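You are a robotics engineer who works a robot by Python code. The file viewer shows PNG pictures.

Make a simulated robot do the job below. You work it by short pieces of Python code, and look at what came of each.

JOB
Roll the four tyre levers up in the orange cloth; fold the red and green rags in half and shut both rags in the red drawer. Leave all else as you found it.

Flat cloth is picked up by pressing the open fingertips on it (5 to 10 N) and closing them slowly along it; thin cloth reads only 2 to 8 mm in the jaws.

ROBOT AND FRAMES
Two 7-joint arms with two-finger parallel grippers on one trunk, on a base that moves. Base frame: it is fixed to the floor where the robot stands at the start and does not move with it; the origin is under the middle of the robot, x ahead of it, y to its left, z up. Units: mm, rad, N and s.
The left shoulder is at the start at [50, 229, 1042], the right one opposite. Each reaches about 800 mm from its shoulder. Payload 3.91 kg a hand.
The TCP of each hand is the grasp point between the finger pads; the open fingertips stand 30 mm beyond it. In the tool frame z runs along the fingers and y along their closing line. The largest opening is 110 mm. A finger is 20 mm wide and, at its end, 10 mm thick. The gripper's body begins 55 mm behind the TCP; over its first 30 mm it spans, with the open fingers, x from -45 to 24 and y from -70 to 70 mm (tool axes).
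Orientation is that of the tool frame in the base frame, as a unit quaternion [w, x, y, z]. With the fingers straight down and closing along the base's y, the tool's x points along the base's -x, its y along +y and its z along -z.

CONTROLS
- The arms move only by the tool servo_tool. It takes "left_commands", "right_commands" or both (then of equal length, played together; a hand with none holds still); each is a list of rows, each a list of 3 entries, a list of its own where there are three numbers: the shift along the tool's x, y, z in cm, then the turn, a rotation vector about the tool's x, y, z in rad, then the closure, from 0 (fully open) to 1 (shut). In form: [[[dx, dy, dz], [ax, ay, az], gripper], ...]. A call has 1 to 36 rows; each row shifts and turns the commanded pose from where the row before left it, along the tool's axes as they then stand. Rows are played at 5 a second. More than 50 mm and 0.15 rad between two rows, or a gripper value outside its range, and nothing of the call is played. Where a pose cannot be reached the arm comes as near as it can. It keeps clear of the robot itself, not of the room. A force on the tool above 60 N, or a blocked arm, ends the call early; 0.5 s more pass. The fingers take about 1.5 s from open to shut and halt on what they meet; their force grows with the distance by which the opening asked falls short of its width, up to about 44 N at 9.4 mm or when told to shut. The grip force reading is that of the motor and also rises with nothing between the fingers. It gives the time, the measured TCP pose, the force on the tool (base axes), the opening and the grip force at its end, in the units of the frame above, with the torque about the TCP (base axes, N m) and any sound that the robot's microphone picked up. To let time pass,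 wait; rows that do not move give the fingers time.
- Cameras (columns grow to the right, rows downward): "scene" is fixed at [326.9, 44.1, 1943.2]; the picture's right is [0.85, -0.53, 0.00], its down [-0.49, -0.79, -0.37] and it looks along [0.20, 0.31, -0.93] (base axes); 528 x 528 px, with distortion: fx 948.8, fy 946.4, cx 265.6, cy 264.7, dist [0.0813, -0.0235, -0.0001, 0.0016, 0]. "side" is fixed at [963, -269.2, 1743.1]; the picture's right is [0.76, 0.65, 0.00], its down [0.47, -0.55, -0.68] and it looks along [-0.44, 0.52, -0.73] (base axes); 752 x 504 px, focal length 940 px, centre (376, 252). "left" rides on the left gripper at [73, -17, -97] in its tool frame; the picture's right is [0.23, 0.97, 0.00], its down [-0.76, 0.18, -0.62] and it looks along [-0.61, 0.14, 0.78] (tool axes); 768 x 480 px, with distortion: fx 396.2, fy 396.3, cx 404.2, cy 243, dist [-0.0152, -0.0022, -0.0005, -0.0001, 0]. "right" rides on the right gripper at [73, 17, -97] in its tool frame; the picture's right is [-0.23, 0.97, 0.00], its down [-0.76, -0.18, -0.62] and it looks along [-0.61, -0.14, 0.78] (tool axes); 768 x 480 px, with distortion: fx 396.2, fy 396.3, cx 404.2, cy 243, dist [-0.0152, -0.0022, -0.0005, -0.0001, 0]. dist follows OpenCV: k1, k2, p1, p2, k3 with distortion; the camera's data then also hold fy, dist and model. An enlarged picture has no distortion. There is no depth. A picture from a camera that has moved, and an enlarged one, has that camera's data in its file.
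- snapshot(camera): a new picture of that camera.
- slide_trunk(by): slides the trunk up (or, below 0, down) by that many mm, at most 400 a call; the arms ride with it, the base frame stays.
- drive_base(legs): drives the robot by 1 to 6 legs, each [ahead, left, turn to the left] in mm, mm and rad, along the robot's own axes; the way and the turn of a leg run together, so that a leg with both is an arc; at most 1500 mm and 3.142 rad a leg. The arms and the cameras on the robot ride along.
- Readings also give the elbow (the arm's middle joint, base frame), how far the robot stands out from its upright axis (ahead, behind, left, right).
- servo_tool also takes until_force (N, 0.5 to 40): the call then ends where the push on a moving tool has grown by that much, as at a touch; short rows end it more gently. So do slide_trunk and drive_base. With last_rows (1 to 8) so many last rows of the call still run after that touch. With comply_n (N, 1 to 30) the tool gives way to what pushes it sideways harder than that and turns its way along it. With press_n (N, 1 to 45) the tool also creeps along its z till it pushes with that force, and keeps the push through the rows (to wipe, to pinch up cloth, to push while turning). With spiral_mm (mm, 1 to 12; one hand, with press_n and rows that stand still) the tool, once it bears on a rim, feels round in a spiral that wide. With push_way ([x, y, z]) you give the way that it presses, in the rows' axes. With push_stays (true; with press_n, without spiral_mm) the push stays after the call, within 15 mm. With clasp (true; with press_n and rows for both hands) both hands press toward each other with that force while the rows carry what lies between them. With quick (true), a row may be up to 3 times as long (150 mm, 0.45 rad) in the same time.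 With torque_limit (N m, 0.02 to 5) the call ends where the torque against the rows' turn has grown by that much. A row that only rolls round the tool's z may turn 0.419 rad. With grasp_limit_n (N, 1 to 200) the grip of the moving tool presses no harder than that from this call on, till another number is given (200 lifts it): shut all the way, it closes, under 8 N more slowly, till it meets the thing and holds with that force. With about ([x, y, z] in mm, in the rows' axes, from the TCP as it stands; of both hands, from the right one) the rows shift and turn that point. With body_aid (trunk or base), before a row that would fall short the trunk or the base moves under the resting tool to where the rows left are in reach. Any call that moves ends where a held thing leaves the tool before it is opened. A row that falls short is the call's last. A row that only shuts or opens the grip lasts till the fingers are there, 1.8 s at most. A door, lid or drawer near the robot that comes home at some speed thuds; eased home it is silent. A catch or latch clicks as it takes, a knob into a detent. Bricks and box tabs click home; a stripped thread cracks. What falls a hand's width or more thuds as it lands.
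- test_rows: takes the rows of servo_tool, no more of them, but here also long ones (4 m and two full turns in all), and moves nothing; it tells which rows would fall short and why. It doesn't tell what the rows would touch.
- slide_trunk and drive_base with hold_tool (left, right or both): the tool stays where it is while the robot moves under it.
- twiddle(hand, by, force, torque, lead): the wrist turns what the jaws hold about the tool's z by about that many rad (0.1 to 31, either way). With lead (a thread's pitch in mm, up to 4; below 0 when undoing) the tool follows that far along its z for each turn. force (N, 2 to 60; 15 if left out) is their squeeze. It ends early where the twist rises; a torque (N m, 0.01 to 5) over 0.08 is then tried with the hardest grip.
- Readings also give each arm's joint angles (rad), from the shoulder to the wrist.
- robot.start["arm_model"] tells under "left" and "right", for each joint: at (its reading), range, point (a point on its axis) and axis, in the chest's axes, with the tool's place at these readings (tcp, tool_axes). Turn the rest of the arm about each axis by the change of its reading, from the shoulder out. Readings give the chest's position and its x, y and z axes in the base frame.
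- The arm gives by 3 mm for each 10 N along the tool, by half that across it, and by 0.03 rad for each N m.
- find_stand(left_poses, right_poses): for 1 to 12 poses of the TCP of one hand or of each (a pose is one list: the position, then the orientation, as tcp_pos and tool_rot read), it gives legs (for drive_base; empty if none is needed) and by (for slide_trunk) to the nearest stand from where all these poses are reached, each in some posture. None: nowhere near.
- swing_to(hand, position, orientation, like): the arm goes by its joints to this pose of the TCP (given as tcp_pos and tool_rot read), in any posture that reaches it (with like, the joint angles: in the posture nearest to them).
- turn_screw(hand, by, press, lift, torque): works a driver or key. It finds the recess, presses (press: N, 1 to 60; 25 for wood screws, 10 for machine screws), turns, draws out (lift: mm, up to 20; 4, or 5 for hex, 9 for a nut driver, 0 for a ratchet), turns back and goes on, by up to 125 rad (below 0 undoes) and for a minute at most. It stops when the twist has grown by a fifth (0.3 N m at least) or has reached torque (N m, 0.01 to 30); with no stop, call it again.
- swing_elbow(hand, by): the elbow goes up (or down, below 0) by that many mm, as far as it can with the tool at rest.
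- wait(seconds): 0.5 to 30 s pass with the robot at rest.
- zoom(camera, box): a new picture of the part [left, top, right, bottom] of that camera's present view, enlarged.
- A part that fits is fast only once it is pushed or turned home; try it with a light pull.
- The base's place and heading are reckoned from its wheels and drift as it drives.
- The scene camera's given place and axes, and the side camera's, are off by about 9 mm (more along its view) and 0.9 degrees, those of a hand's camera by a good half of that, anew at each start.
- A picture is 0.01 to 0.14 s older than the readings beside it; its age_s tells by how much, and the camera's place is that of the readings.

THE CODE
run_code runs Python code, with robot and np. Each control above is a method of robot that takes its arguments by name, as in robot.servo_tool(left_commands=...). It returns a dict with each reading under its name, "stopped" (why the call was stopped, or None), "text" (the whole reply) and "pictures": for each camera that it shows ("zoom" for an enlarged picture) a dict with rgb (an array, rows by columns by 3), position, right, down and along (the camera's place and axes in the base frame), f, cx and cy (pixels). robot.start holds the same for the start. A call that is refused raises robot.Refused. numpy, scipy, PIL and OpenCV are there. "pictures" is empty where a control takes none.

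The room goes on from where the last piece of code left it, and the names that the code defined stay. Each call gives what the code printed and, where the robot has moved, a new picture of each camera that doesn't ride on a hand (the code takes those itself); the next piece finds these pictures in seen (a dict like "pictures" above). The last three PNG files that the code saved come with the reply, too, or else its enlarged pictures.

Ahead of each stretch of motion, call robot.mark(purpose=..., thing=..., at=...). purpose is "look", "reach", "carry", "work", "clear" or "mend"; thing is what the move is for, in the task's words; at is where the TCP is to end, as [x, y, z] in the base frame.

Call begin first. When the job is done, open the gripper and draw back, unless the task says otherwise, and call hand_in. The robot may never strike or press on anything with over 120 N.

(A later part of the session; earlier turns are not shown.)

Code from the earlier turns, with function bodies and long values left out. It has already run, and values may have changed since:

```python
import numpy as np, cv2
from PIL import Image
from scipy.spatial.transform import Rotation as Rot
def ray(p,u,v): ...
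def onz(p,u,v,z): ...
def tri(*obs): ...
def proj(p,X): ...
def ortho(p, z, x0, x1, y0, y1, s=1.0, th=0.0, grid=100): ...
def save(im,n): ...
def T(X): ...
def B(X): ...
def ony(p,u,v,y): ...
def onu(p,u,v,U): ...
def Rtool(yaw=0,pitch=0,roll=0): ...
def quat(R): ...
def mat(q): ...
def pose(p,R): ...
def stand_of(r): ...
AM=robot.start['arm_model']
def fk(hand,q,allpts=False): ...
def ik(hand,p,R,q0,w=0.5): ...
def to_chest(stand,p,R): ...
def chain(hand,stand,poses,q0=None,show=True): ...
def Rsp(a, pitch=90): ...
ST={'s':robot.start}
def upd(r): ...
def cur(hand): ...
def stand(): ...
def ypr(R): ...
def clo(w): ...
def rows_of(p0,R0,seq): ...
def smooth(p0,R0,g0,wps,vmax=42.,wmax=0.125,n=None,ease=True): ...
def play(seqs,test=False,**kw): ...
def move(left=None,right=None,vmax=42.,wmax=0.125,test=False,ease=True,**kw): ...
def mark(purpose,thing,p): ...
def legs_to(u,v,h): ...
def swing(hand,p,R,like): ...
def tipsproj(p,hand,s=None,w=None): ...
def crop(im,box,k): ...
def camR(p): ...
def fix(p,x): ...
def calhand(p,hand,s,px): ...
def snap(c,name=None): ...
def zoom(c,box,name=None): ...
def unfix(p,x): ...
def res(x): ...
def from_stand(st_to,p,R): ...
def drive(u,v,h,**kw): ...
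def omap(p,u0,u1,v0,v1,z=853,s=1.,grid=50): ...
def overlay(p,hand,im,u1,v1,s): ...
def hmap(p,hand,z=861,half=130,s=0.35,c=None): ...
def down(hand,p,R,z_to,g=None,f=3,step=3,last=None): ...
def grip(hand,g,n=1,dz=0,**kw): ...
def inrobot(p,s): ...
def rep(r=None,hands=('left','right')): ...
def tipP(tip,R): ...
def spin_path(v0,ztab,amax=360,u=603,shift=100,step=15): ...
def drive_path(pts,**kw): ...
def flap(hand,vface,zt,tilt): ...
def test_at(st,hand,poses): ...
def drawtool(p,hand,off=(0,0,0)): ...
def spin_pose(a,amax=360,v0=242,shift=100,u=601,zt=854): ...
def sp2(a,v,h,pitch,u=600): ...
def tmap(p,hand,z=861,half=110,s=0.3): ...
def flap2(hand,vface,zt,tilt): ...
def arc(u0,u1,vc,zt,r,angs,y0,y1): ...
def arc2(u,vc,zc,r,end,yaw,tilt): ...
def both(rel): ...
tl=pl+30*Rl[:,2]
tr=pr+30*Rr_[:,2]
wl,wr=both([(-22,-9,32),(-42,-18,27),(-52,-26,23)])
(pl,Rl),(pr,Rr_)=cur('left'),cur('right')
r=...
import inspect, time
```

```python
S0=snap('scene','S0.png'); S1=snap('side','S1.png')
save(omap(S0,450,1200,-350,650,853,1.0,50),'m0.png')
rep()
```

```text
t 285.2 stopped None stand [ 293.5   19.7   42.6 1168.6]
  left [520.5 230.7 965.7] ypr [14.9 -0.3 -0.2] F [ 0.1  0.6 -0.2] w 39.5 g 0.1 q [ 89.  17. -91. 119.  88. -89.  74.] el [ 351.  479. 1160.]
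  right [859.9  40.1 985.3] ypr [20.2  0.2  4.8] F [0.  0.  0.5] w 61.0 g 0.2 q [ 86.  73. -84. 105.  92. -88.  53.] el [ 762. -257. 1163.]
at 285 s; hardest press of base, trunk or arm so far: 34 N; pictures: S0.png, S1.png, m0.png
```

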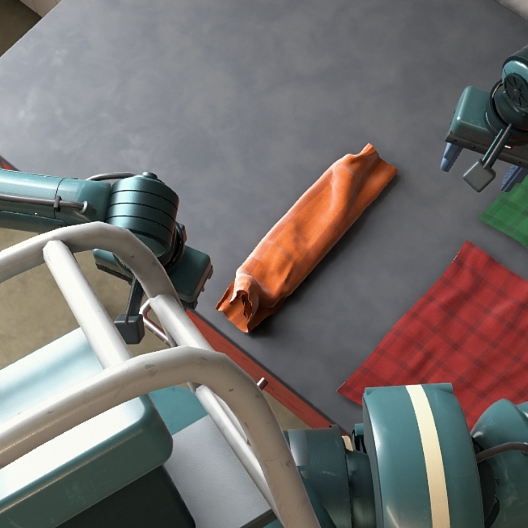

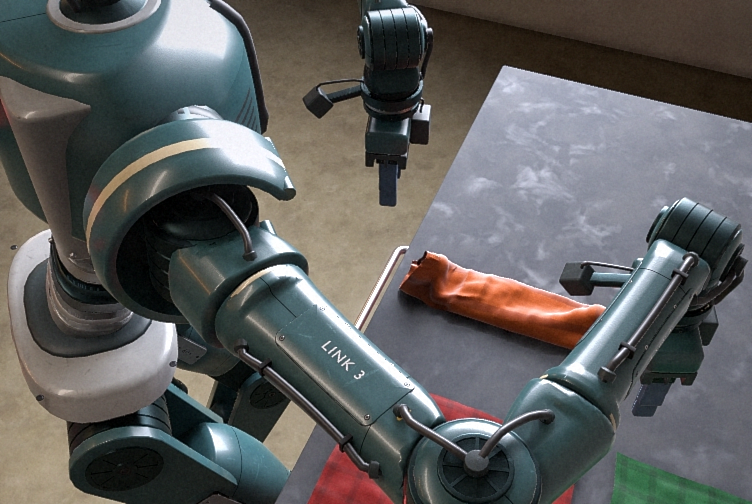

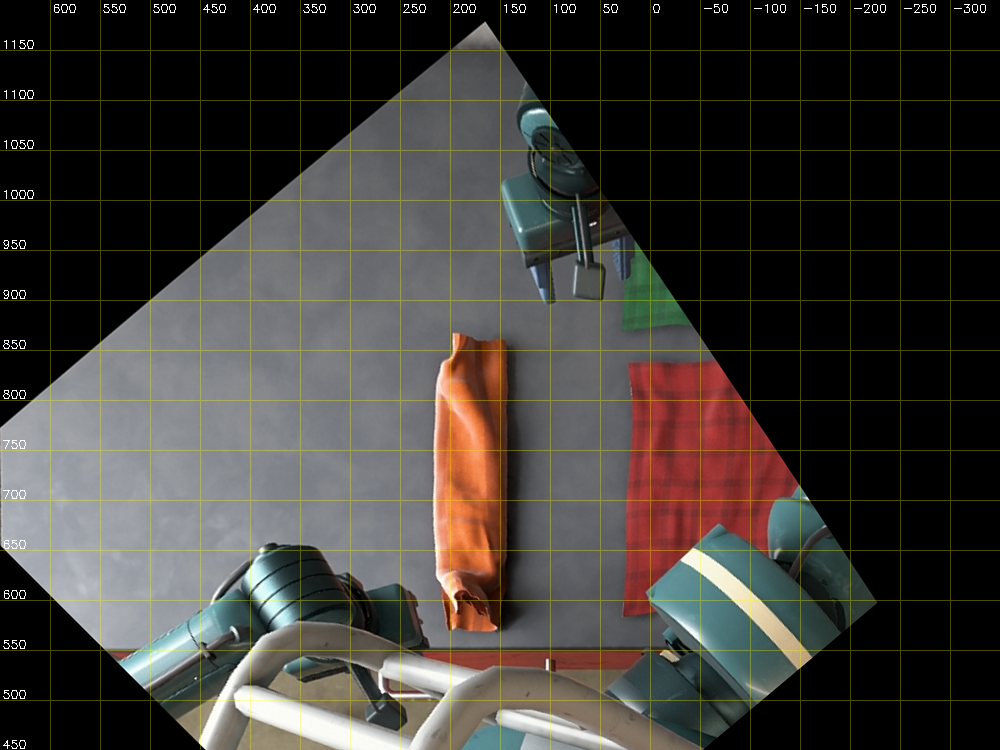

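```python
st=robot.start['pictures']
print(st.keys())
save(np.vstack([st['left']['rgb'],st['right']['rgb']]),'a.png')
save(st['side']['rgb'],'b.png')
save(np.vstack([snap('left')['rgb'],snap('right')['rgb']]),'c.png')
print(ST['s']['text'])
def Ru(side,p=0,yaw=0,roll=0):
    """closing in the u-z plane; camera toward +v (side=1) or -v (side=-1); p>0: tips forward"""
    p=np.radians(p);z=np.array([np.sin(p),0,-np.cos(p)]);x=np.array([0,side*1.,0]);R=np.stack([x,np.cross(z,x),z],1)
    return Rot.from_euler('z',yaw,degrees=True).as_matrix()@Rot.from_euler('x',roll,degrees=True).as_matrix()@R
qL=np.array(ST['s']['left_joint angles']);qR=np.array(ST['s']['right_joint angles'])
for h in ('left','right'): print(h,np.degrees(AM[h]['range']).round() if 'range' in AM[h] else AM[h].keys())
```

```text
dict_keys(['scene', 'right', 'left', 'side'])
time_s: 285.2
left_tcp_pos: [420.7, 383.7, 965.7]
left_tool_rot: [-0.002, -0.287, 0.958, -0.002]
left_contact_force: [-0.1, 0.6, -0.2]
left_torque: [-0.08, -0.01, 0.0]
left_width: 39.5
left_gripper_force: 0.1
left_joint angles: [1.545, 0.295, -1.592, 2.07, 1.541, -1.555, 1.292]
left_elbow: [181.0, 565.1, 1159.9]
right_tcp_pos: [803.0, 310.3, 985.3]
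right_tool_rot: [-0.012, -0.331, 0.943, 0.04]
right_contact_force: [0.0, 0.0, 0.5]
right_torque: [-0.02, -0.01, 0.01]
right_width: 61.0
right_gripper_force: 0.2
right_joint angles: [1.494, 1.279, -1.461, 1.824, 1.606, -1.543, 0.932]
right_elbow: [804.1, -2.8, 1163.0]
left joints allow a turn about the tool's z of: [4.189, -1.745]
right joints allow a turn about the tool's z of: [1.92, -3.84]
trunk travel left (down, up): [-388.0, 115.0]
robot x, y, heading: [272.9, 112.5, 1.065]
stands out: [480.0, 300.0, 350.0, 580.0]
chest position: [272.2, 111.6, 1168.6]
chest axes: [[0.4855, 0.8742, -0.0001], [-0.8742, 0.4855, 0.0], [0.0, 0.0001, 1.0]]
hardest press of base, trunk or arm so far: 34 N
stops so far: 1
left [[ -66.  170.]
 [ -23.  147.]
 [-147.  147.]
 [   2.  144.]
 [-164.  164.]
 [-115.  115.]
 [-172.  172.]]
right [[ -66.  170.]
 [ -23.  147.]
 [-147.  147.]
 [   2.  144.]
 [-164.  164.]
 [-115.  115.]
 [-172.  172.]]
at 285 s; hardest press of base, trunk or arm so far: 34 N; pictures: a.png, b.png, c.png
```

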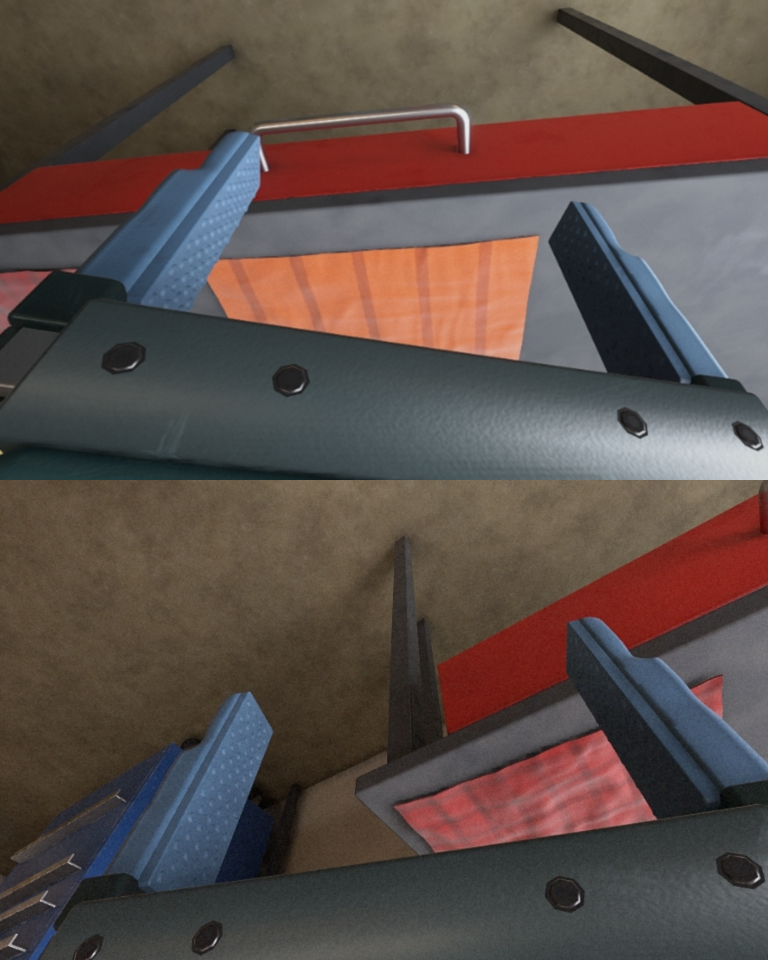

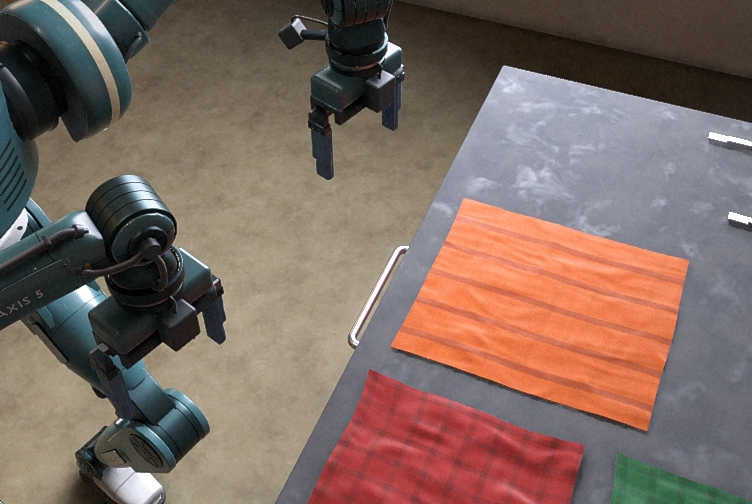

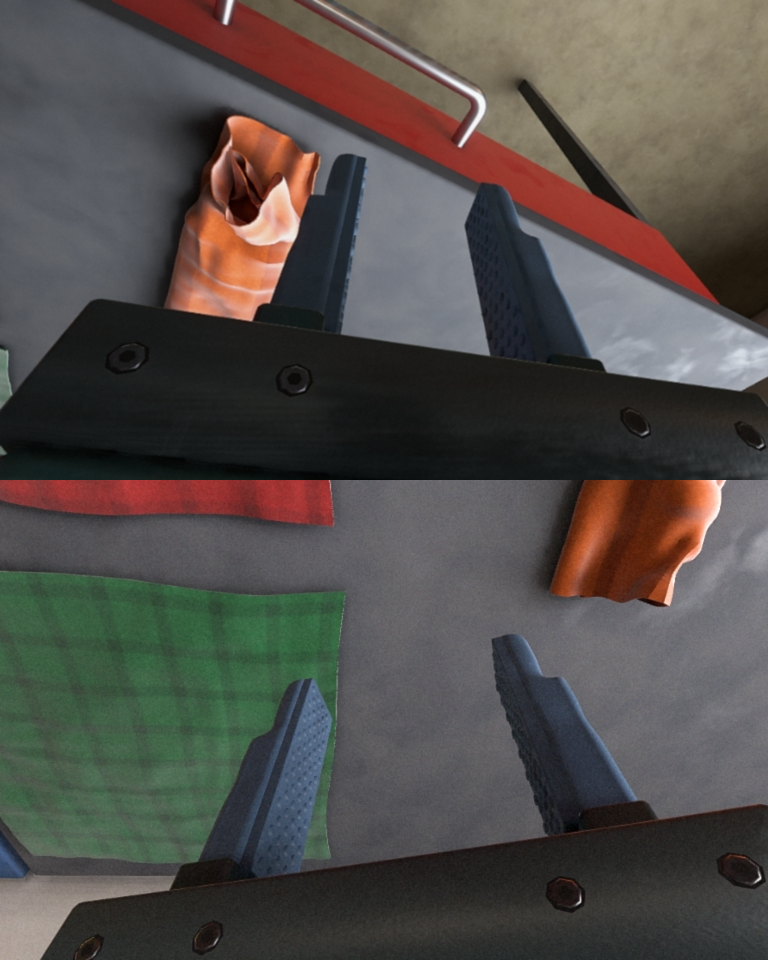

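```python
Rg2=snap('right');Lg2=snap('left')
save(omap(Rg2,800,1180,-330,100,852+4,0.6,50),'a.png')
for px in [(345,113),(330,379),(30,376)]: print(onz(Rg2,*px,856).round())
print(ypr(Ru(1)),ypr(Ru(-1)))
def tp(tip,R): return np.array(tip,float)-30*R[:,2]
for stv in [(110,-60,0,1168.6),(110,0,0,1168.6),(110,-60,0,1100)]:
    print('STAND',stv)
    for side in (1,-1):
      for pit in (50,):
        print(' side',side,'pitch',pit)
        R=Ru(side,pit)
        ql=chain('left',stv,[('pre',[470,200,830],R),('handle',[510,200,782],R),('mid',[370,200,782],R),('open',[230,200,782],R)],qL)
    ql=chain('left',stv,[('red',[711,-15,882],Ru(1)),('lift',[600,50,1020],Ru(1)),('d0',[535,105,872],Ru(1)),('d1',[395,105,780],Ru(1)),('e0',[535,380,872],Ru(1)),('e1',[395,380,780],Ru(1)),('green',tp([890,-15,852],Ru(1,40)),Ru(1,40))],qL)
    qr=chain('right',stv,[('red',[711,-197,882],Ru(-1)),('lift',[600,-130,1020],Ru(-1)),('d0',[535,-75,872],Ru(-1)),('d1',[395,-75,780],Ru(-1)),('e0',[535,200,872],Ru(-1)),('e1',[395,200,780],Ru(-1)),('green',tp([890,-197,852],Ru(-1,40)),Ru(-1,40))],qR)
```

```text
[814. 290. 856.]
[1056.  362.  856.]
[1134.  119.  856.]
[-90.  -0.   0.] [90. -0.  0.]
STAND (110, -60, 0, 1168.6)
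 side 1 pitch 50
pre      err   0.0 [  79.   65. -136.  134.  -15.  -68.   24.] elbow [ 298.  444. 1126.]
handle   err   0.0 [  74.   57. -134.  121.  -15.  -63.   30.] elbow [ 331.  421. 1106.]
mid      err   0.0 [  60.   62. -142.  134.  -36.  -81.   34.] elbow [ 286.  438. 1077.]
open     err   0.0 [  33.   60. -146.  134.  -60. -100.   36.] elbow [ 236.  432. 1021.]
 side -1 pitch 50
pre      err   0.0 [  0.  67. -49. 134. -12. -60. 171.] elbow [ 174.  448. 1032.]
handle   err   0.0 [  5.  59. -51. 121. -12. -54. 168.] elbow [187. 425. 995.]
mid      err   0.0 [-41.  55. -27. 134. -37. -50. 171.] elbow [  53.  419. 1018.]
open     err  37.9 [-65.  47. -27. 138. -59. -53. 171.] elbow [ -31.  388. 1059.]
red      err   0.0 [ 81.   1. -94.  39.  87. -81. -52.] elbow [ 466.  153. 1120.]
lift     err   0.0 [ 94.  29. -89.  91.  94. -93. -29.] elbow [ 439.  303. 1191.]
d0       err   0.0 [ 80.  43. -98. 107.  79. -79. -24.] elbow [ 397.  365. 1125.]
d1       err   0.0 [  65.   48. -107.  126.   54.  -73.   -4.] elbow [ 358.  387. 1069.]
e0       err   0.0 [ 76.  75. -93.  95.  85. -74. -69.] elbow [ 258.  463. 1144.]
e1       err   0.0 [  64.   89. -105.  112.   72.  -53.  -61.] elbow [ 179.  479. 1154.]
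green    err  19.8 [ 75. -13. -88.   8.  61. -37. -57.] elbow [ 448.   80. 1093.]
red      err   0.0 [ 81.  16. -92.  51.  85. -81. -54.] elbow [ 459. -355. 1119.]
lift     err   0.0 [ 93.  23. -87.  87.  93. -94. -26.] elbow [ 453. -391. 1186.]
d0       err   0.0 [ 79.  17. -96.  94.  79. -82. -12.] elbow [ 456. -361. 1109.]
d1       err   0.0 [  66.   18. -106.  112.   59.  -79.   11.] elbow [ 432. -365. 1039.]
e0       err  51.8 [ 73. -22. -90.  55.  73. -76. -13.] elbow [ 428. -155. 1088.]
e1       err  40.4 [ 49. -22. -90.  67.  49. -82.  -1.] elbow [ 373. -155.  986.]
green    err   2.2 [ 75.  -5. -72.   8.  55. -38. -70.] elbow [ 458. -243. 1093.]
STAND (110, 0, 0, 1168.6)
 side 1 pitch 50
pre      err   0.0 [  75.   50. -132.  134.   -9.  -80.   27.] elbow [ 358.  459. 1102.]
handle   err   0.0 [  72.   46. -131.  121.   -9.  -72.   30.] elbow [ 373.  440. 1085.]
mid      err   0.0 [  57.   46. -139.  134.  -27.  -94.   34.] elbow [ 339.  445. 1035.]
open     err   0.0 [  32.   42. -145.  134.  -50. -114.   32.] elbow [273. 428. 958.]
 side -1 pitch 50
pre      err   0.0 [ 15.  57. -66. 134. -14. -73. 171.] elbow [216. 478. 991.]
handle   err   0.0 [ 17.  51. -65. 121. -15. -64. 171.] elbow [228. 459. 971.]
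mid      err   0.0 [-22.  52. -50. 134. -40. -64. 171.] elbow [ 96. 463. 974.]
open     err  14.7 [-65.  37. -32. 136. -69. -48. 171.] elbow [ -62.  408. 1046.]
red      err   0.1 [ 80. -16. -93.  15.  88. -81. -59.] elbow [ 448.  122. 1119.]
lift     err   0.0 [ 94.  20. -88.  85.  93. -94. -24.] elbow [ 458.  314. 1189.]
d0       err   0.0 [ 80.  33. -97. 104.  79. -80. -18.] elbow [ 427.  380. 1119.]
d1       err   0.0 [  65.   36. -106.  122.   55.  -76.    3.] elbow [ 396.  394. 1052.]
e0       err   0.0 [ 77.  71. -94. 101.  83. -75. -58.] elbow [ 278.  515. 1140.]
e1       err   0.0 [  64.   84. -105.  119.   65.  -57.  -47.] elbow [ 203.  535. 1142.]
green    err  36.9 [ 74. -18. -84.   8.  52. -37. -50.] elbow [ 439.  116. 1093.]
red      err   0.0 [ 81.  24. -91.  55.  86. -81. -58.] elbow [ 448. -335. 1120.]
lift     err   0.0 [ 93.  32. -87.  92.  93. -95. -30.] elbow [ 432. -378. 1185.]
d0       err   0.0 [ 78.  28. -95. 101.  78. -82. -15.] elbow [ 438. -355. 1110.]
d1       err   0.0 [  64.   30. -105.  119.   56.  -78.    6.] elbow [ 408. -367. 1042.]
e0       err  10.3 [ 74. -22. -90.  52.  75. -83. -16.] elbow [ 429.  -95. 1091.]
e1       err   0.0 [  60.  -22. -101.   68.   64.  -81.    5.] elbow [ 401.  -95. 1025.]
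green    err   0.0 [ 76.   7. -90.  20.  72. -38. -68.] elbow [ 461. -246. 1093.]
STAND (110, -60, 0, 1100)
 side 1 pitch 50
pre      err   9.1 [  99.   69. -146.  143.   -5.  -66.   19.] elbow [ 283.  454. 1103.]
handle   err   0.0 [  92.   60. -142.  132.   -7.  -64.   26.] elbow [ 324.  433. 1090.]
mid      err  21.0 [  68.   70. -146.  143.  -39.  -79.   29.] elbow [ 261.  457. 1040.]
open     err  15.0 [  30.   69. -146.  143.  -71.  -99.   29.] elbow [205. 455. 987.]
 side -1 pitch 50
pre      err   9.1 [ 13.  74. -52. 143.  -1. -65. 171.] elbow [ 194.  463. 1006.]
handle   err   0.0 [ 14.  67. -54. 132.  -3. -61. 168.] elbow [206. 447. 969.]
mid      err  21.1 [-53.  48. -10. 143. -30. -45. 157.] elbow [  5. 397. 957.]
open     err  54.2 [-65.  48. -35. 143. -70. -64. 171.] elbow [-27. 393. 994.]
red      err   0.0 [ 87.   3. -91.  43.  89. -87. -49.] elbow [ 470.  165. 1086.]
lift     err   0.0 [ 100.   28.  -85.   87.   99. -101.  -29.] elbow [ 438.  297. 1152.]
d0       err   0.0 [ 86.  44. -93. 110.  86. -86. -24.] elbow [ 396.  371. 1084.]
d1       err   0.0 [  72.   51. -102.  134.   64.  -80.   -3.] elbow [ 359.  397. 1031.]
e0       err   0.0 [ 84.  77. -89.  98.  88. -85. -69.] elbow [ 248.  467. 1091.]
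e1       err   0.0 [  74.   97. -102.  120.   77.  -65.  -64.] elbow [ 143.  479. 1101.]
green    err   8.7 [ 82. -13. -89.   8.  67. -45. -60.] elbow [ 454.   78. 1059.]
red      err   0.0 [ 87.  18. -89.  55.  88. -88. -52.] elbow [ 461. -364. 1083.]
lift     err   0.0 [ 100.   22.  -84.   84.   98. -101.  -26.] elbow [ 451. -385. 1151.]
d0       err   0.0 [ 86.  18. -92.  97.  86. -87. -11.] elbow [ 460. -366. 1077.]
d1       err   0.0 [  73.   18. -101.  119.   68.  -84.   14.] elbow [ 447. -368. 1011.]
e0       err  49.0 [ 84. -22. -90.  57.  83. -79. -11.] elbow [ 439. -155. 1069.]
e1       err  39.6 [ 61. -22. -90.  74.  60. -85.   5.] elbow [ 405. -155.  963.]
green    err   0.0 [ 81.   5. -85.  29.  62. -48. -58.] elbow [ 467. -297. 1053.]
at 285 s; hardest press of base, trunk or arm so far: 34 N; pictures: a.png
```

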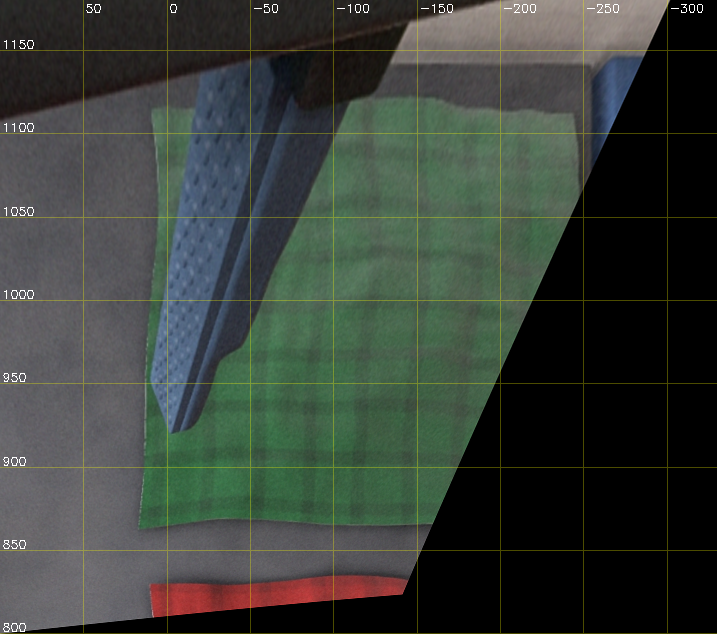

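```python
pics={k:v for k,v in globals().items() if isinstance(v,dict) and 'rgb' in v and 'position' in v}
good=[]
for k,p in pics.items():
    X=B([850,-360,880]);q=proj(p,X)[0];d=(X-p['position'])@p['along'];H,W=p['rgb'].shape[:2]
    if d>0 and 0<q[0]<W and 0<q[1]<H*0.75: good.append(k)
print(good)
ims=[cv2.resize(pics[k]['rgb'],(768,480)) for k in good[:4]]
while len(ims)<4: ims.append(np.zeros((480,768,3),np.uint8))
save(np.vstack([np.hstack(ims[:2]),np.hstack(ims[2:])]),'a.png')
stv=(138,-70,0,1168.6)
R=Ru(1,50)
print(test_at(stv,'left',[([470,230,840],R,.6),([510,230,782],R,.6),([380,230,782],R,1),([258,230,782],R,1),([225,230,830],R,.6),([330,200,960],Ru(1,20),.6),([711,-15,882],Ru(1),.6),([535,105,872],Ru(1),1),([400,105,780],Ru(1),1),([500,105,960],Ru(1),1),(tp([890,-15,852],Ru(1,40)),Ru(1,40),1)]))
print(test_at(stv,'right',[([711,-197,882],Ru(-1),.6),([535,-75,872],Ru(-1),1),([400,-75,780],Ru(-1),1),([500,-75,960],Ru(-1),1),(tp([890,-197,852],Ru(-1,40)),Ru(-1,40),1)]))
for p_ in (30,35,40):
    chain('left',stv,[('green%d'%p_,tp([890,-15,852],Ru(1,p_)),Ru(1,p_))],np.radians([81,1,-94,39,87,-81,-52]))
```

```text
['Ra', 'Lc_', 'Le']
left hand would fall short: row 1, 6, 7, 8, 9, 10, 11 (row 1: joint 4 at its end (1 is at the shoulder); short by 138.0 mm and 0.576 rad; another posture of the arm reaches the last pose; with body_aid the robot looks for a place from which the rows are in reach)
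right hand would fall short: row 3, 4 (row 3: the arm would meet the other arm; short by 162.0 mm and 0.0 rad; another posture of the arm reaches the last pose; with body_aid the robot looks for a place from which the rows are in reach)
green30  err  15.0 [ 77. -12. -88.   8.  71. -48. -64.] elbow [ 480.   74. 1104.]
green35  err   4.5 [ 77. -13. -93.   8.  72. -44. -61.] elbow [ 478.   72. 1099.]
green40  err   0.0 [  78.   -5. -103.   24.   68.  -42.  -44.] elbow [ 487.  110. 1100.]
at 285 s; hardest press of base, trunk or arm so far: 34 N; pictures: scene, side, a.png
```

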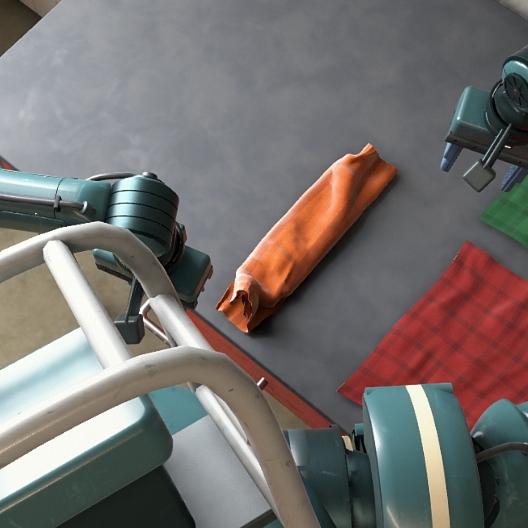

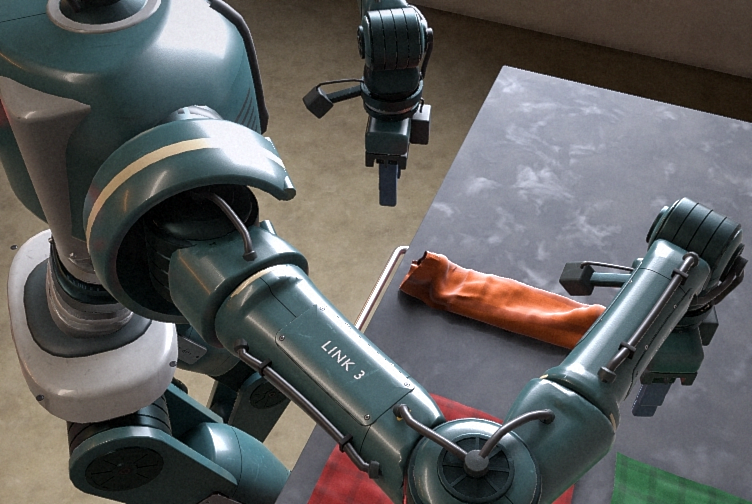

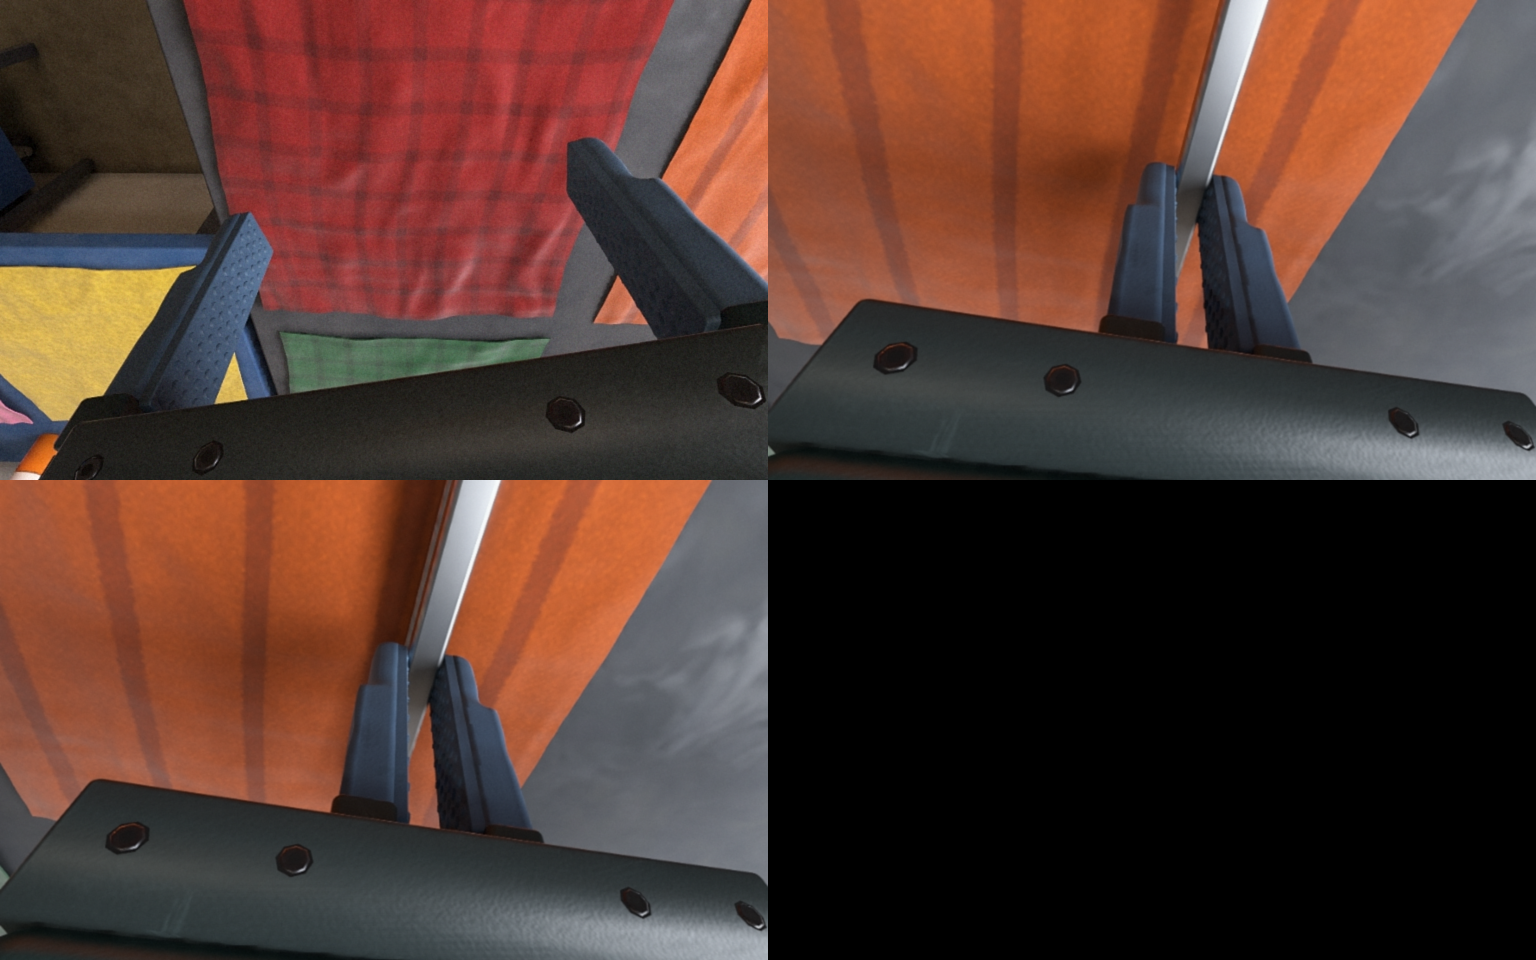

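```python
mark('reach','red drawer handle',[520,231,966])
r=drive(133,-73,-1.2,hold_tool='left')
rep(r)
L1=snap('left','a.png')
```

```text
t 291.8 stopped None stand [ 137.4  -73.1    0.7 1168.1]
  left [514.1 246.4 965.3] ypr [16.9 -0.5 -0.1] F [ 0.7  0.4 -0.2] w 39.5 g 0.0 q [ 88.  72. -90. 119.  89. -89.  63.] el [ 292.  448. 1164.]
  right [ 575.2 -433.2  985.1] ypr [-21.3   0.1   4.8] F [0.3 0.6 0.4] w 61.0 g 0.0 q [ 87.  73. -86. 105.  92. -88.  54.] el [ 304. -591. 1165.]
at 292 s; hardest press of base, trunk or arm so far: 34 N; pictures: scene, side, a.png
```

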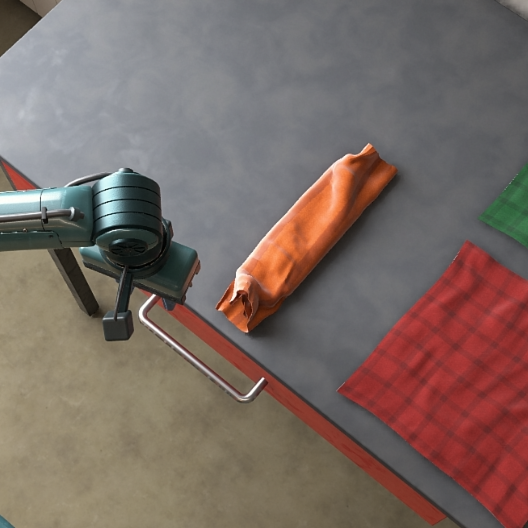

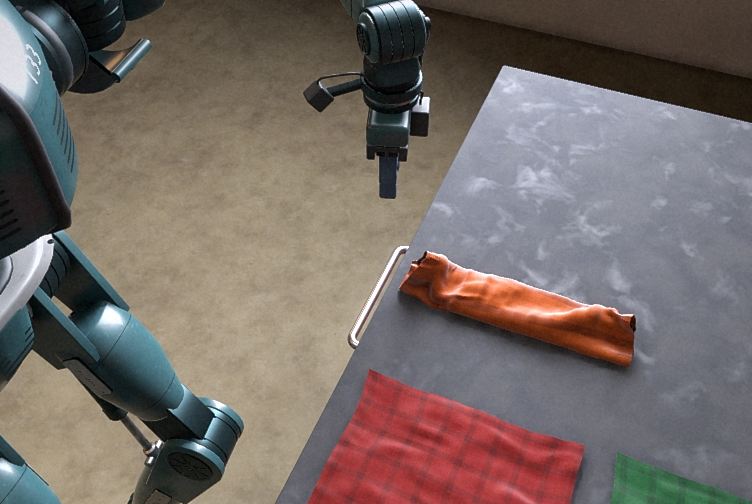

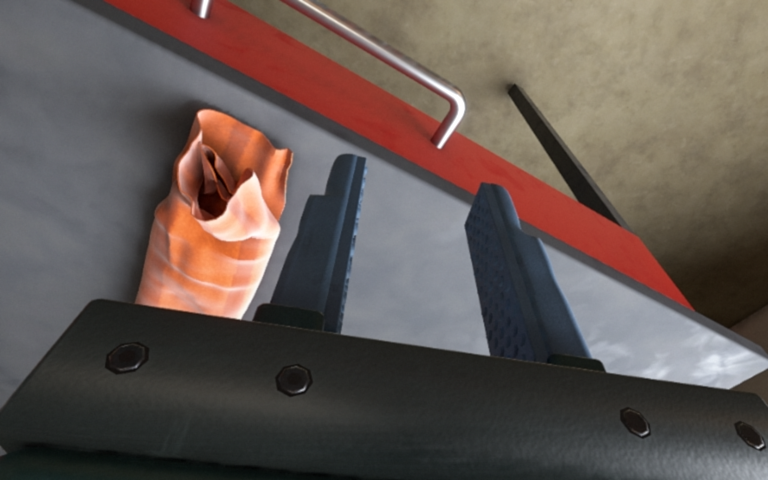

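```python
S0=snap('scene');S1=snap('side')
Z0=zoom('scene',[120,270,290,440]);Z1=zoom('side',[300,220,450,370])
print(Z0['rgb'].shape,Z1['rgb'].shape)
a=omap(S0,470,620,70,340,776,0.35,20);b=omap(L1,470,620,70,340,776,0.35,20);c=omap(S1,470,620,70,340,776,0.35,20)
save(np.vstack([a,b,c]),'a.png')
a=omap(S0,520,700,70,340,853,0.35,20);b=omap(L1,520,700,70,340,853,0.35,20)
save(np.vstack([a,b]),'b.png')
R1=snap('right','c.png')
```

```text
(528, 528, 3) (504, 752, 3)
at 292 s; hardest press of base, trunk or arm so far: 34 N; pictures: a.png, b.png, c.png
```

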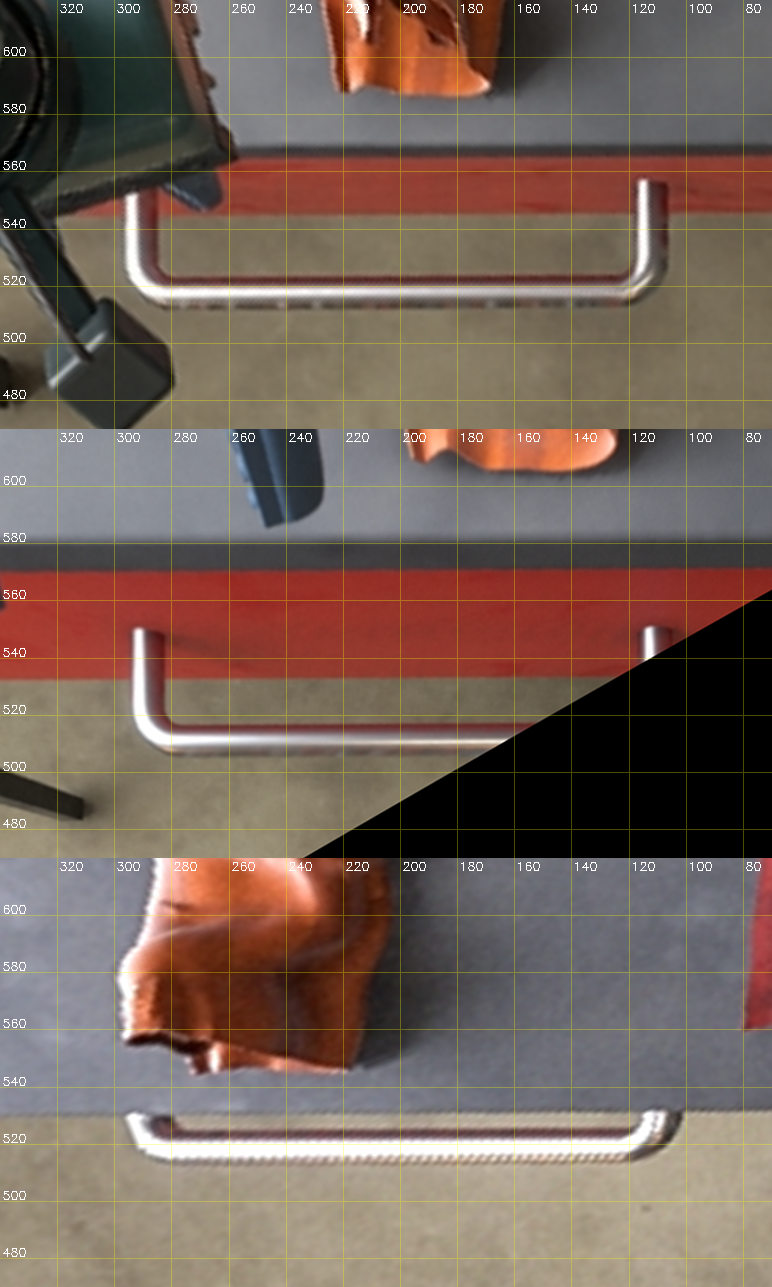

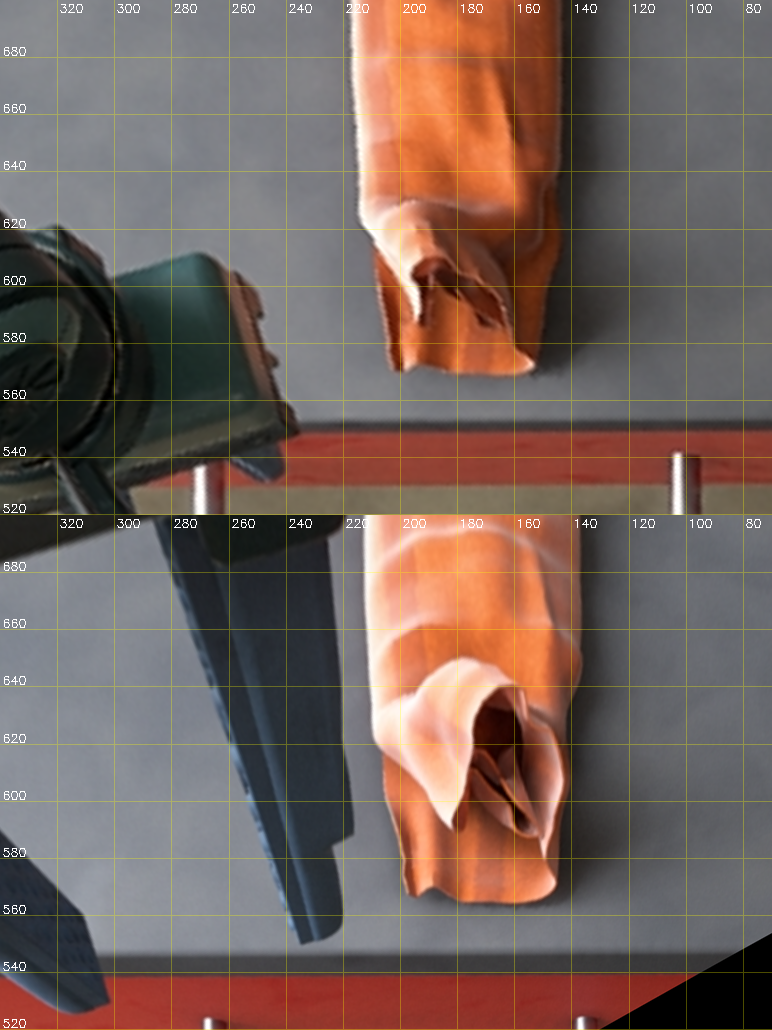

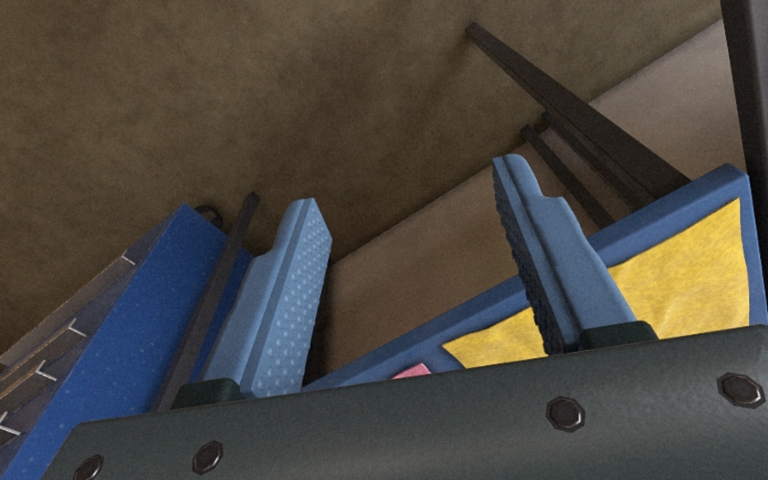

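```python
Rh=Ru(1,55);bar=np.array([511.5,238,777.])
pre=bar-52*Rh[:,2]
print(pre)
def Rl(yaw,p): return Rot.from_euler('y',-p,degrees=True).as_matrix()@Rtool(yaw,0,0)
print(np.abs(Rl(-90,55)-Rh).max())
LW=[([485,245,900],Rl(-35,16),clo(38)),([466,242,838],Rl(-72,38),clo(36)),(pre,Rh,clo(34))]
RW=[([650,-310,985],Rtool(35,0,0),clo(55)),([708,-205,945],Ru(-1),clo(50))]
r=move(left=LW,right=RW,test=True)
print(test_at(stand(),'left',[(w[0],w[1],w[2]) for w in LW]+[(bar-10*Rh[:,2],Rh,.7)]+[(bar-10*Rh[:,2]-[d,0,0],Rh,1) for d in (60,120,180,250)]+[(bar-45*Rh[:,2]-[250,0,0],Rh,.7)]))
```

```text
[468.9 238.  806.8]
2.220446049250313e-16
every row is in reach
every row is in reach
at 292 s; hardest press of base, trunk or arm so far: 34 N; pictures: scene, side
```

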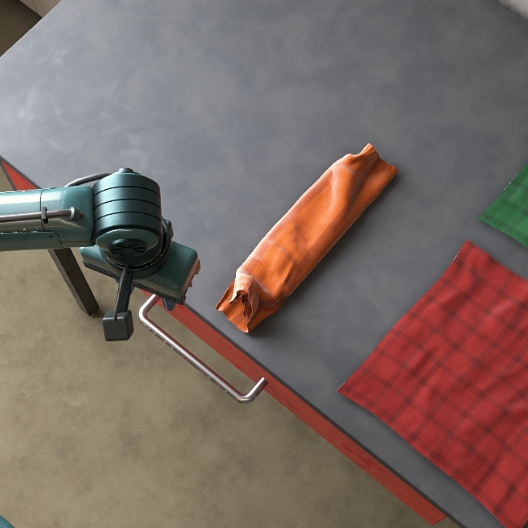

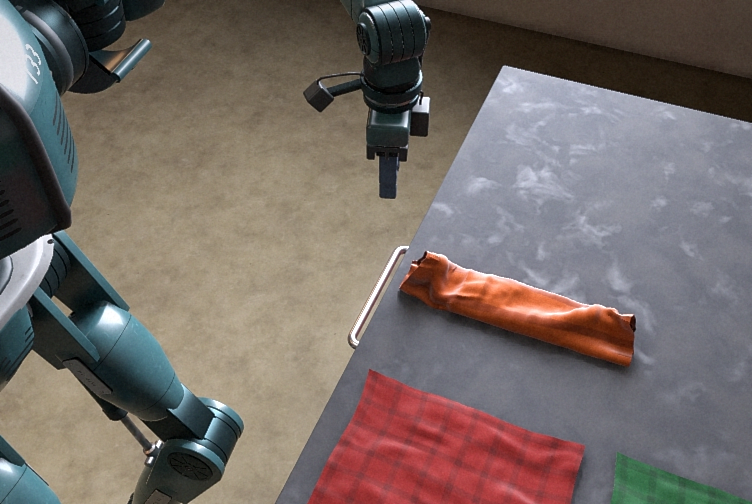

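```python
def onv(p,x,y,v):
    o,d=ray(p,x,y);o=T(o);d=T(d);return o+d*(v-o[1])/d[1]
for nm,px in [('knee hub',(185,462)),('knee front',(243,425)),('thigh',(140,325)),('thigh2',(170,370)),('hip link',(100,265)),('waist',(52,240)),('chest bottom',(72,222))]:
    print(nm,[onv(S1,*px,v).round() for v in (-25,25,75)])
mark('reach','red drawer handle',pre)
r=move(left=LW,right=RW);rep(r)
L2=snap('left','a.png');R2=snap('right','b.png')
```

```text
knee hub [array([320., -25., 561.]), array([272.,  25., 450.]), array([224.,  75., 340.])]
knee front [array([432., -25., 723.]), array([394.,  25., 628.]), array([357.,  75., 533.])]
thigh [array([312., -25., 867.]), array([263.,  25., 786.]), array([215.,  75., 704.])]
thigh2 [array([339., -25., 791.]), array([292.,  25., 702.]), array([246.,  75., 614.])]
hip link [array([280., -25., 959.]), array([228.,  25., 886.]), array([176.,  75., 813.])]
waist [array([221., -25., 976.]), array([164.,  25., 905.]), array([106.,  75., 833.])]
chest bottom [array([ 260.,  -25., 1019.]), array([206.,  25., 952.]), array([153.,  75., 885.])]
t 296.4 stopped None stand [ 137.1  -73.2    0.7 1171.6]
  left [468.7 237.  807.5] ypr [-90.    0.   54.9] F [ 0.6  0.2 -0.2] w 33.5 g 0.1 q [  52.   77. -117.  129.  -35.  -59.   26.] el [ 242.  455. 1110.]
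  right [ 708.2 -205.1  945.4] ypr [90.1  0.2 -0.1] F [ 0.1 -0.1  0.5] w 49.1 g 0.1 q [ 85.  24. -89.  69.  86. -87. -45.] el [ 483. -405. 1148.]
at 296 s; hardest press of base, trunk or arm so far: 34 N; pictures: scene, side, a.png, b.png
```

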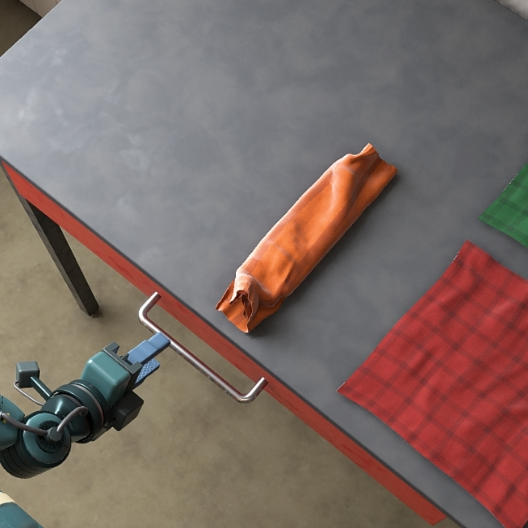

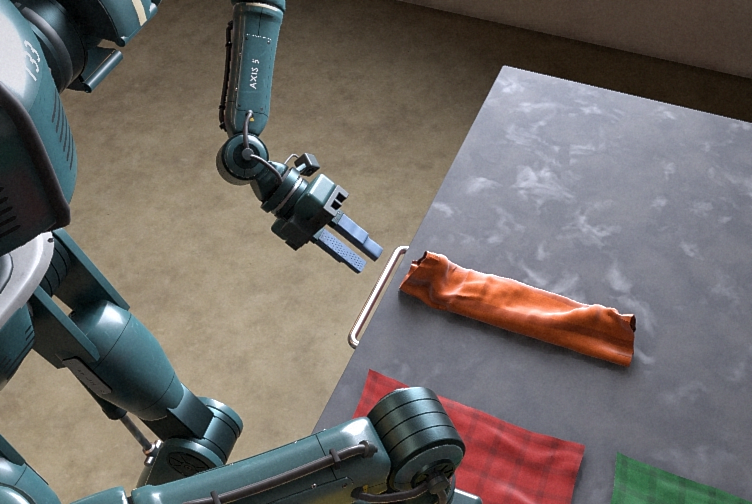

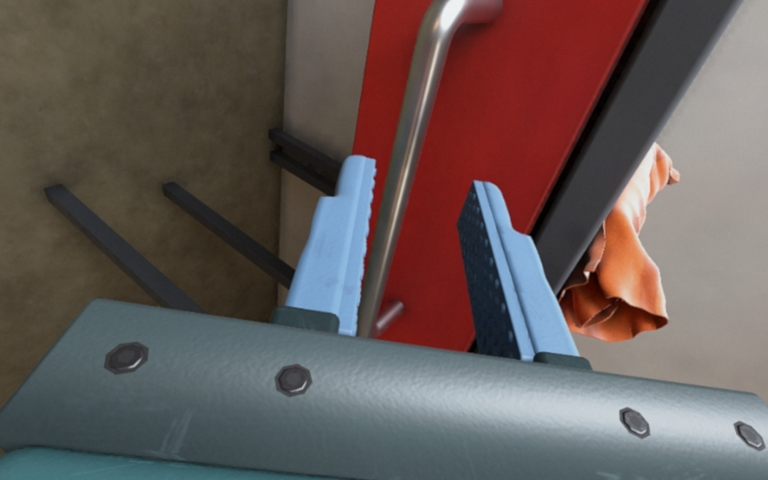

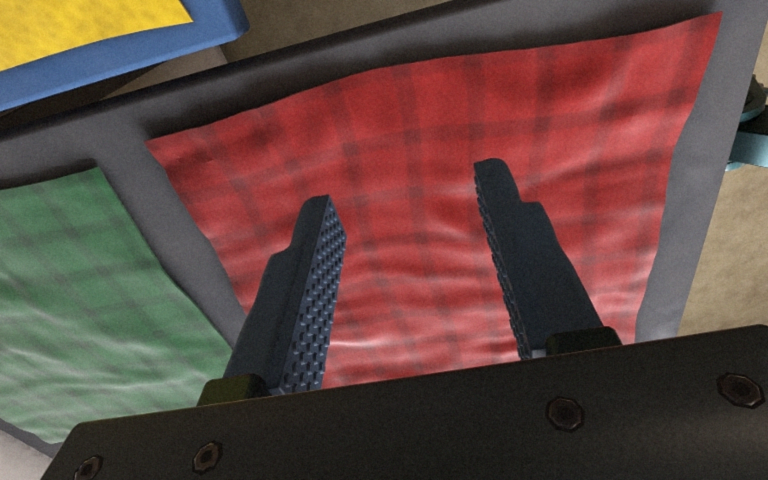

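```python
old=np.array(Image.open('S1.png').convert('RGB'))
S1=snap('side')
Zs=zoom('side',[0,200,330,504])
print(Zs['rgb'].shape)
save(cv2.resize(old[200:504,0:400],None,fx=2.4,fy=2.4,interpolation=cv2.INTER_CUBIC),'a.png')
save(cv2.resize(S1['rgb'][200:504,0:400],None,fx=2.4,fy=2.4,interpolation=cv2.INTER_CUBIC),'b.png')
save(cv2.resize(robot.start['pictures']['side']['rgb'][200:504,0:400],None,fx=2.4,fy=2.4,interpolation=cv2.INTER_CUBIC),'c.png')
# bar in left camera
for px in [(425,60),(400,180),(375,300)]:
    o,d=ray(L2,*px);o=T(o);d=T(d);print(o+d*(511.5-o[0])/d[0], o+d*(777-o[2])/d[2])
```

```text
(504, 752, 3)
[511.5 278.  768.7] [496.4 281.8 777. ]
[511.5 229.2 771. ] [500.2 236.1 777. ]
[511.5 155.9 774.5] [506.5 161.7 777. ]
at 296 s; hardest press of base, trunk or arm so far: 34 N; pictures: a.png, b.png, c.png
```

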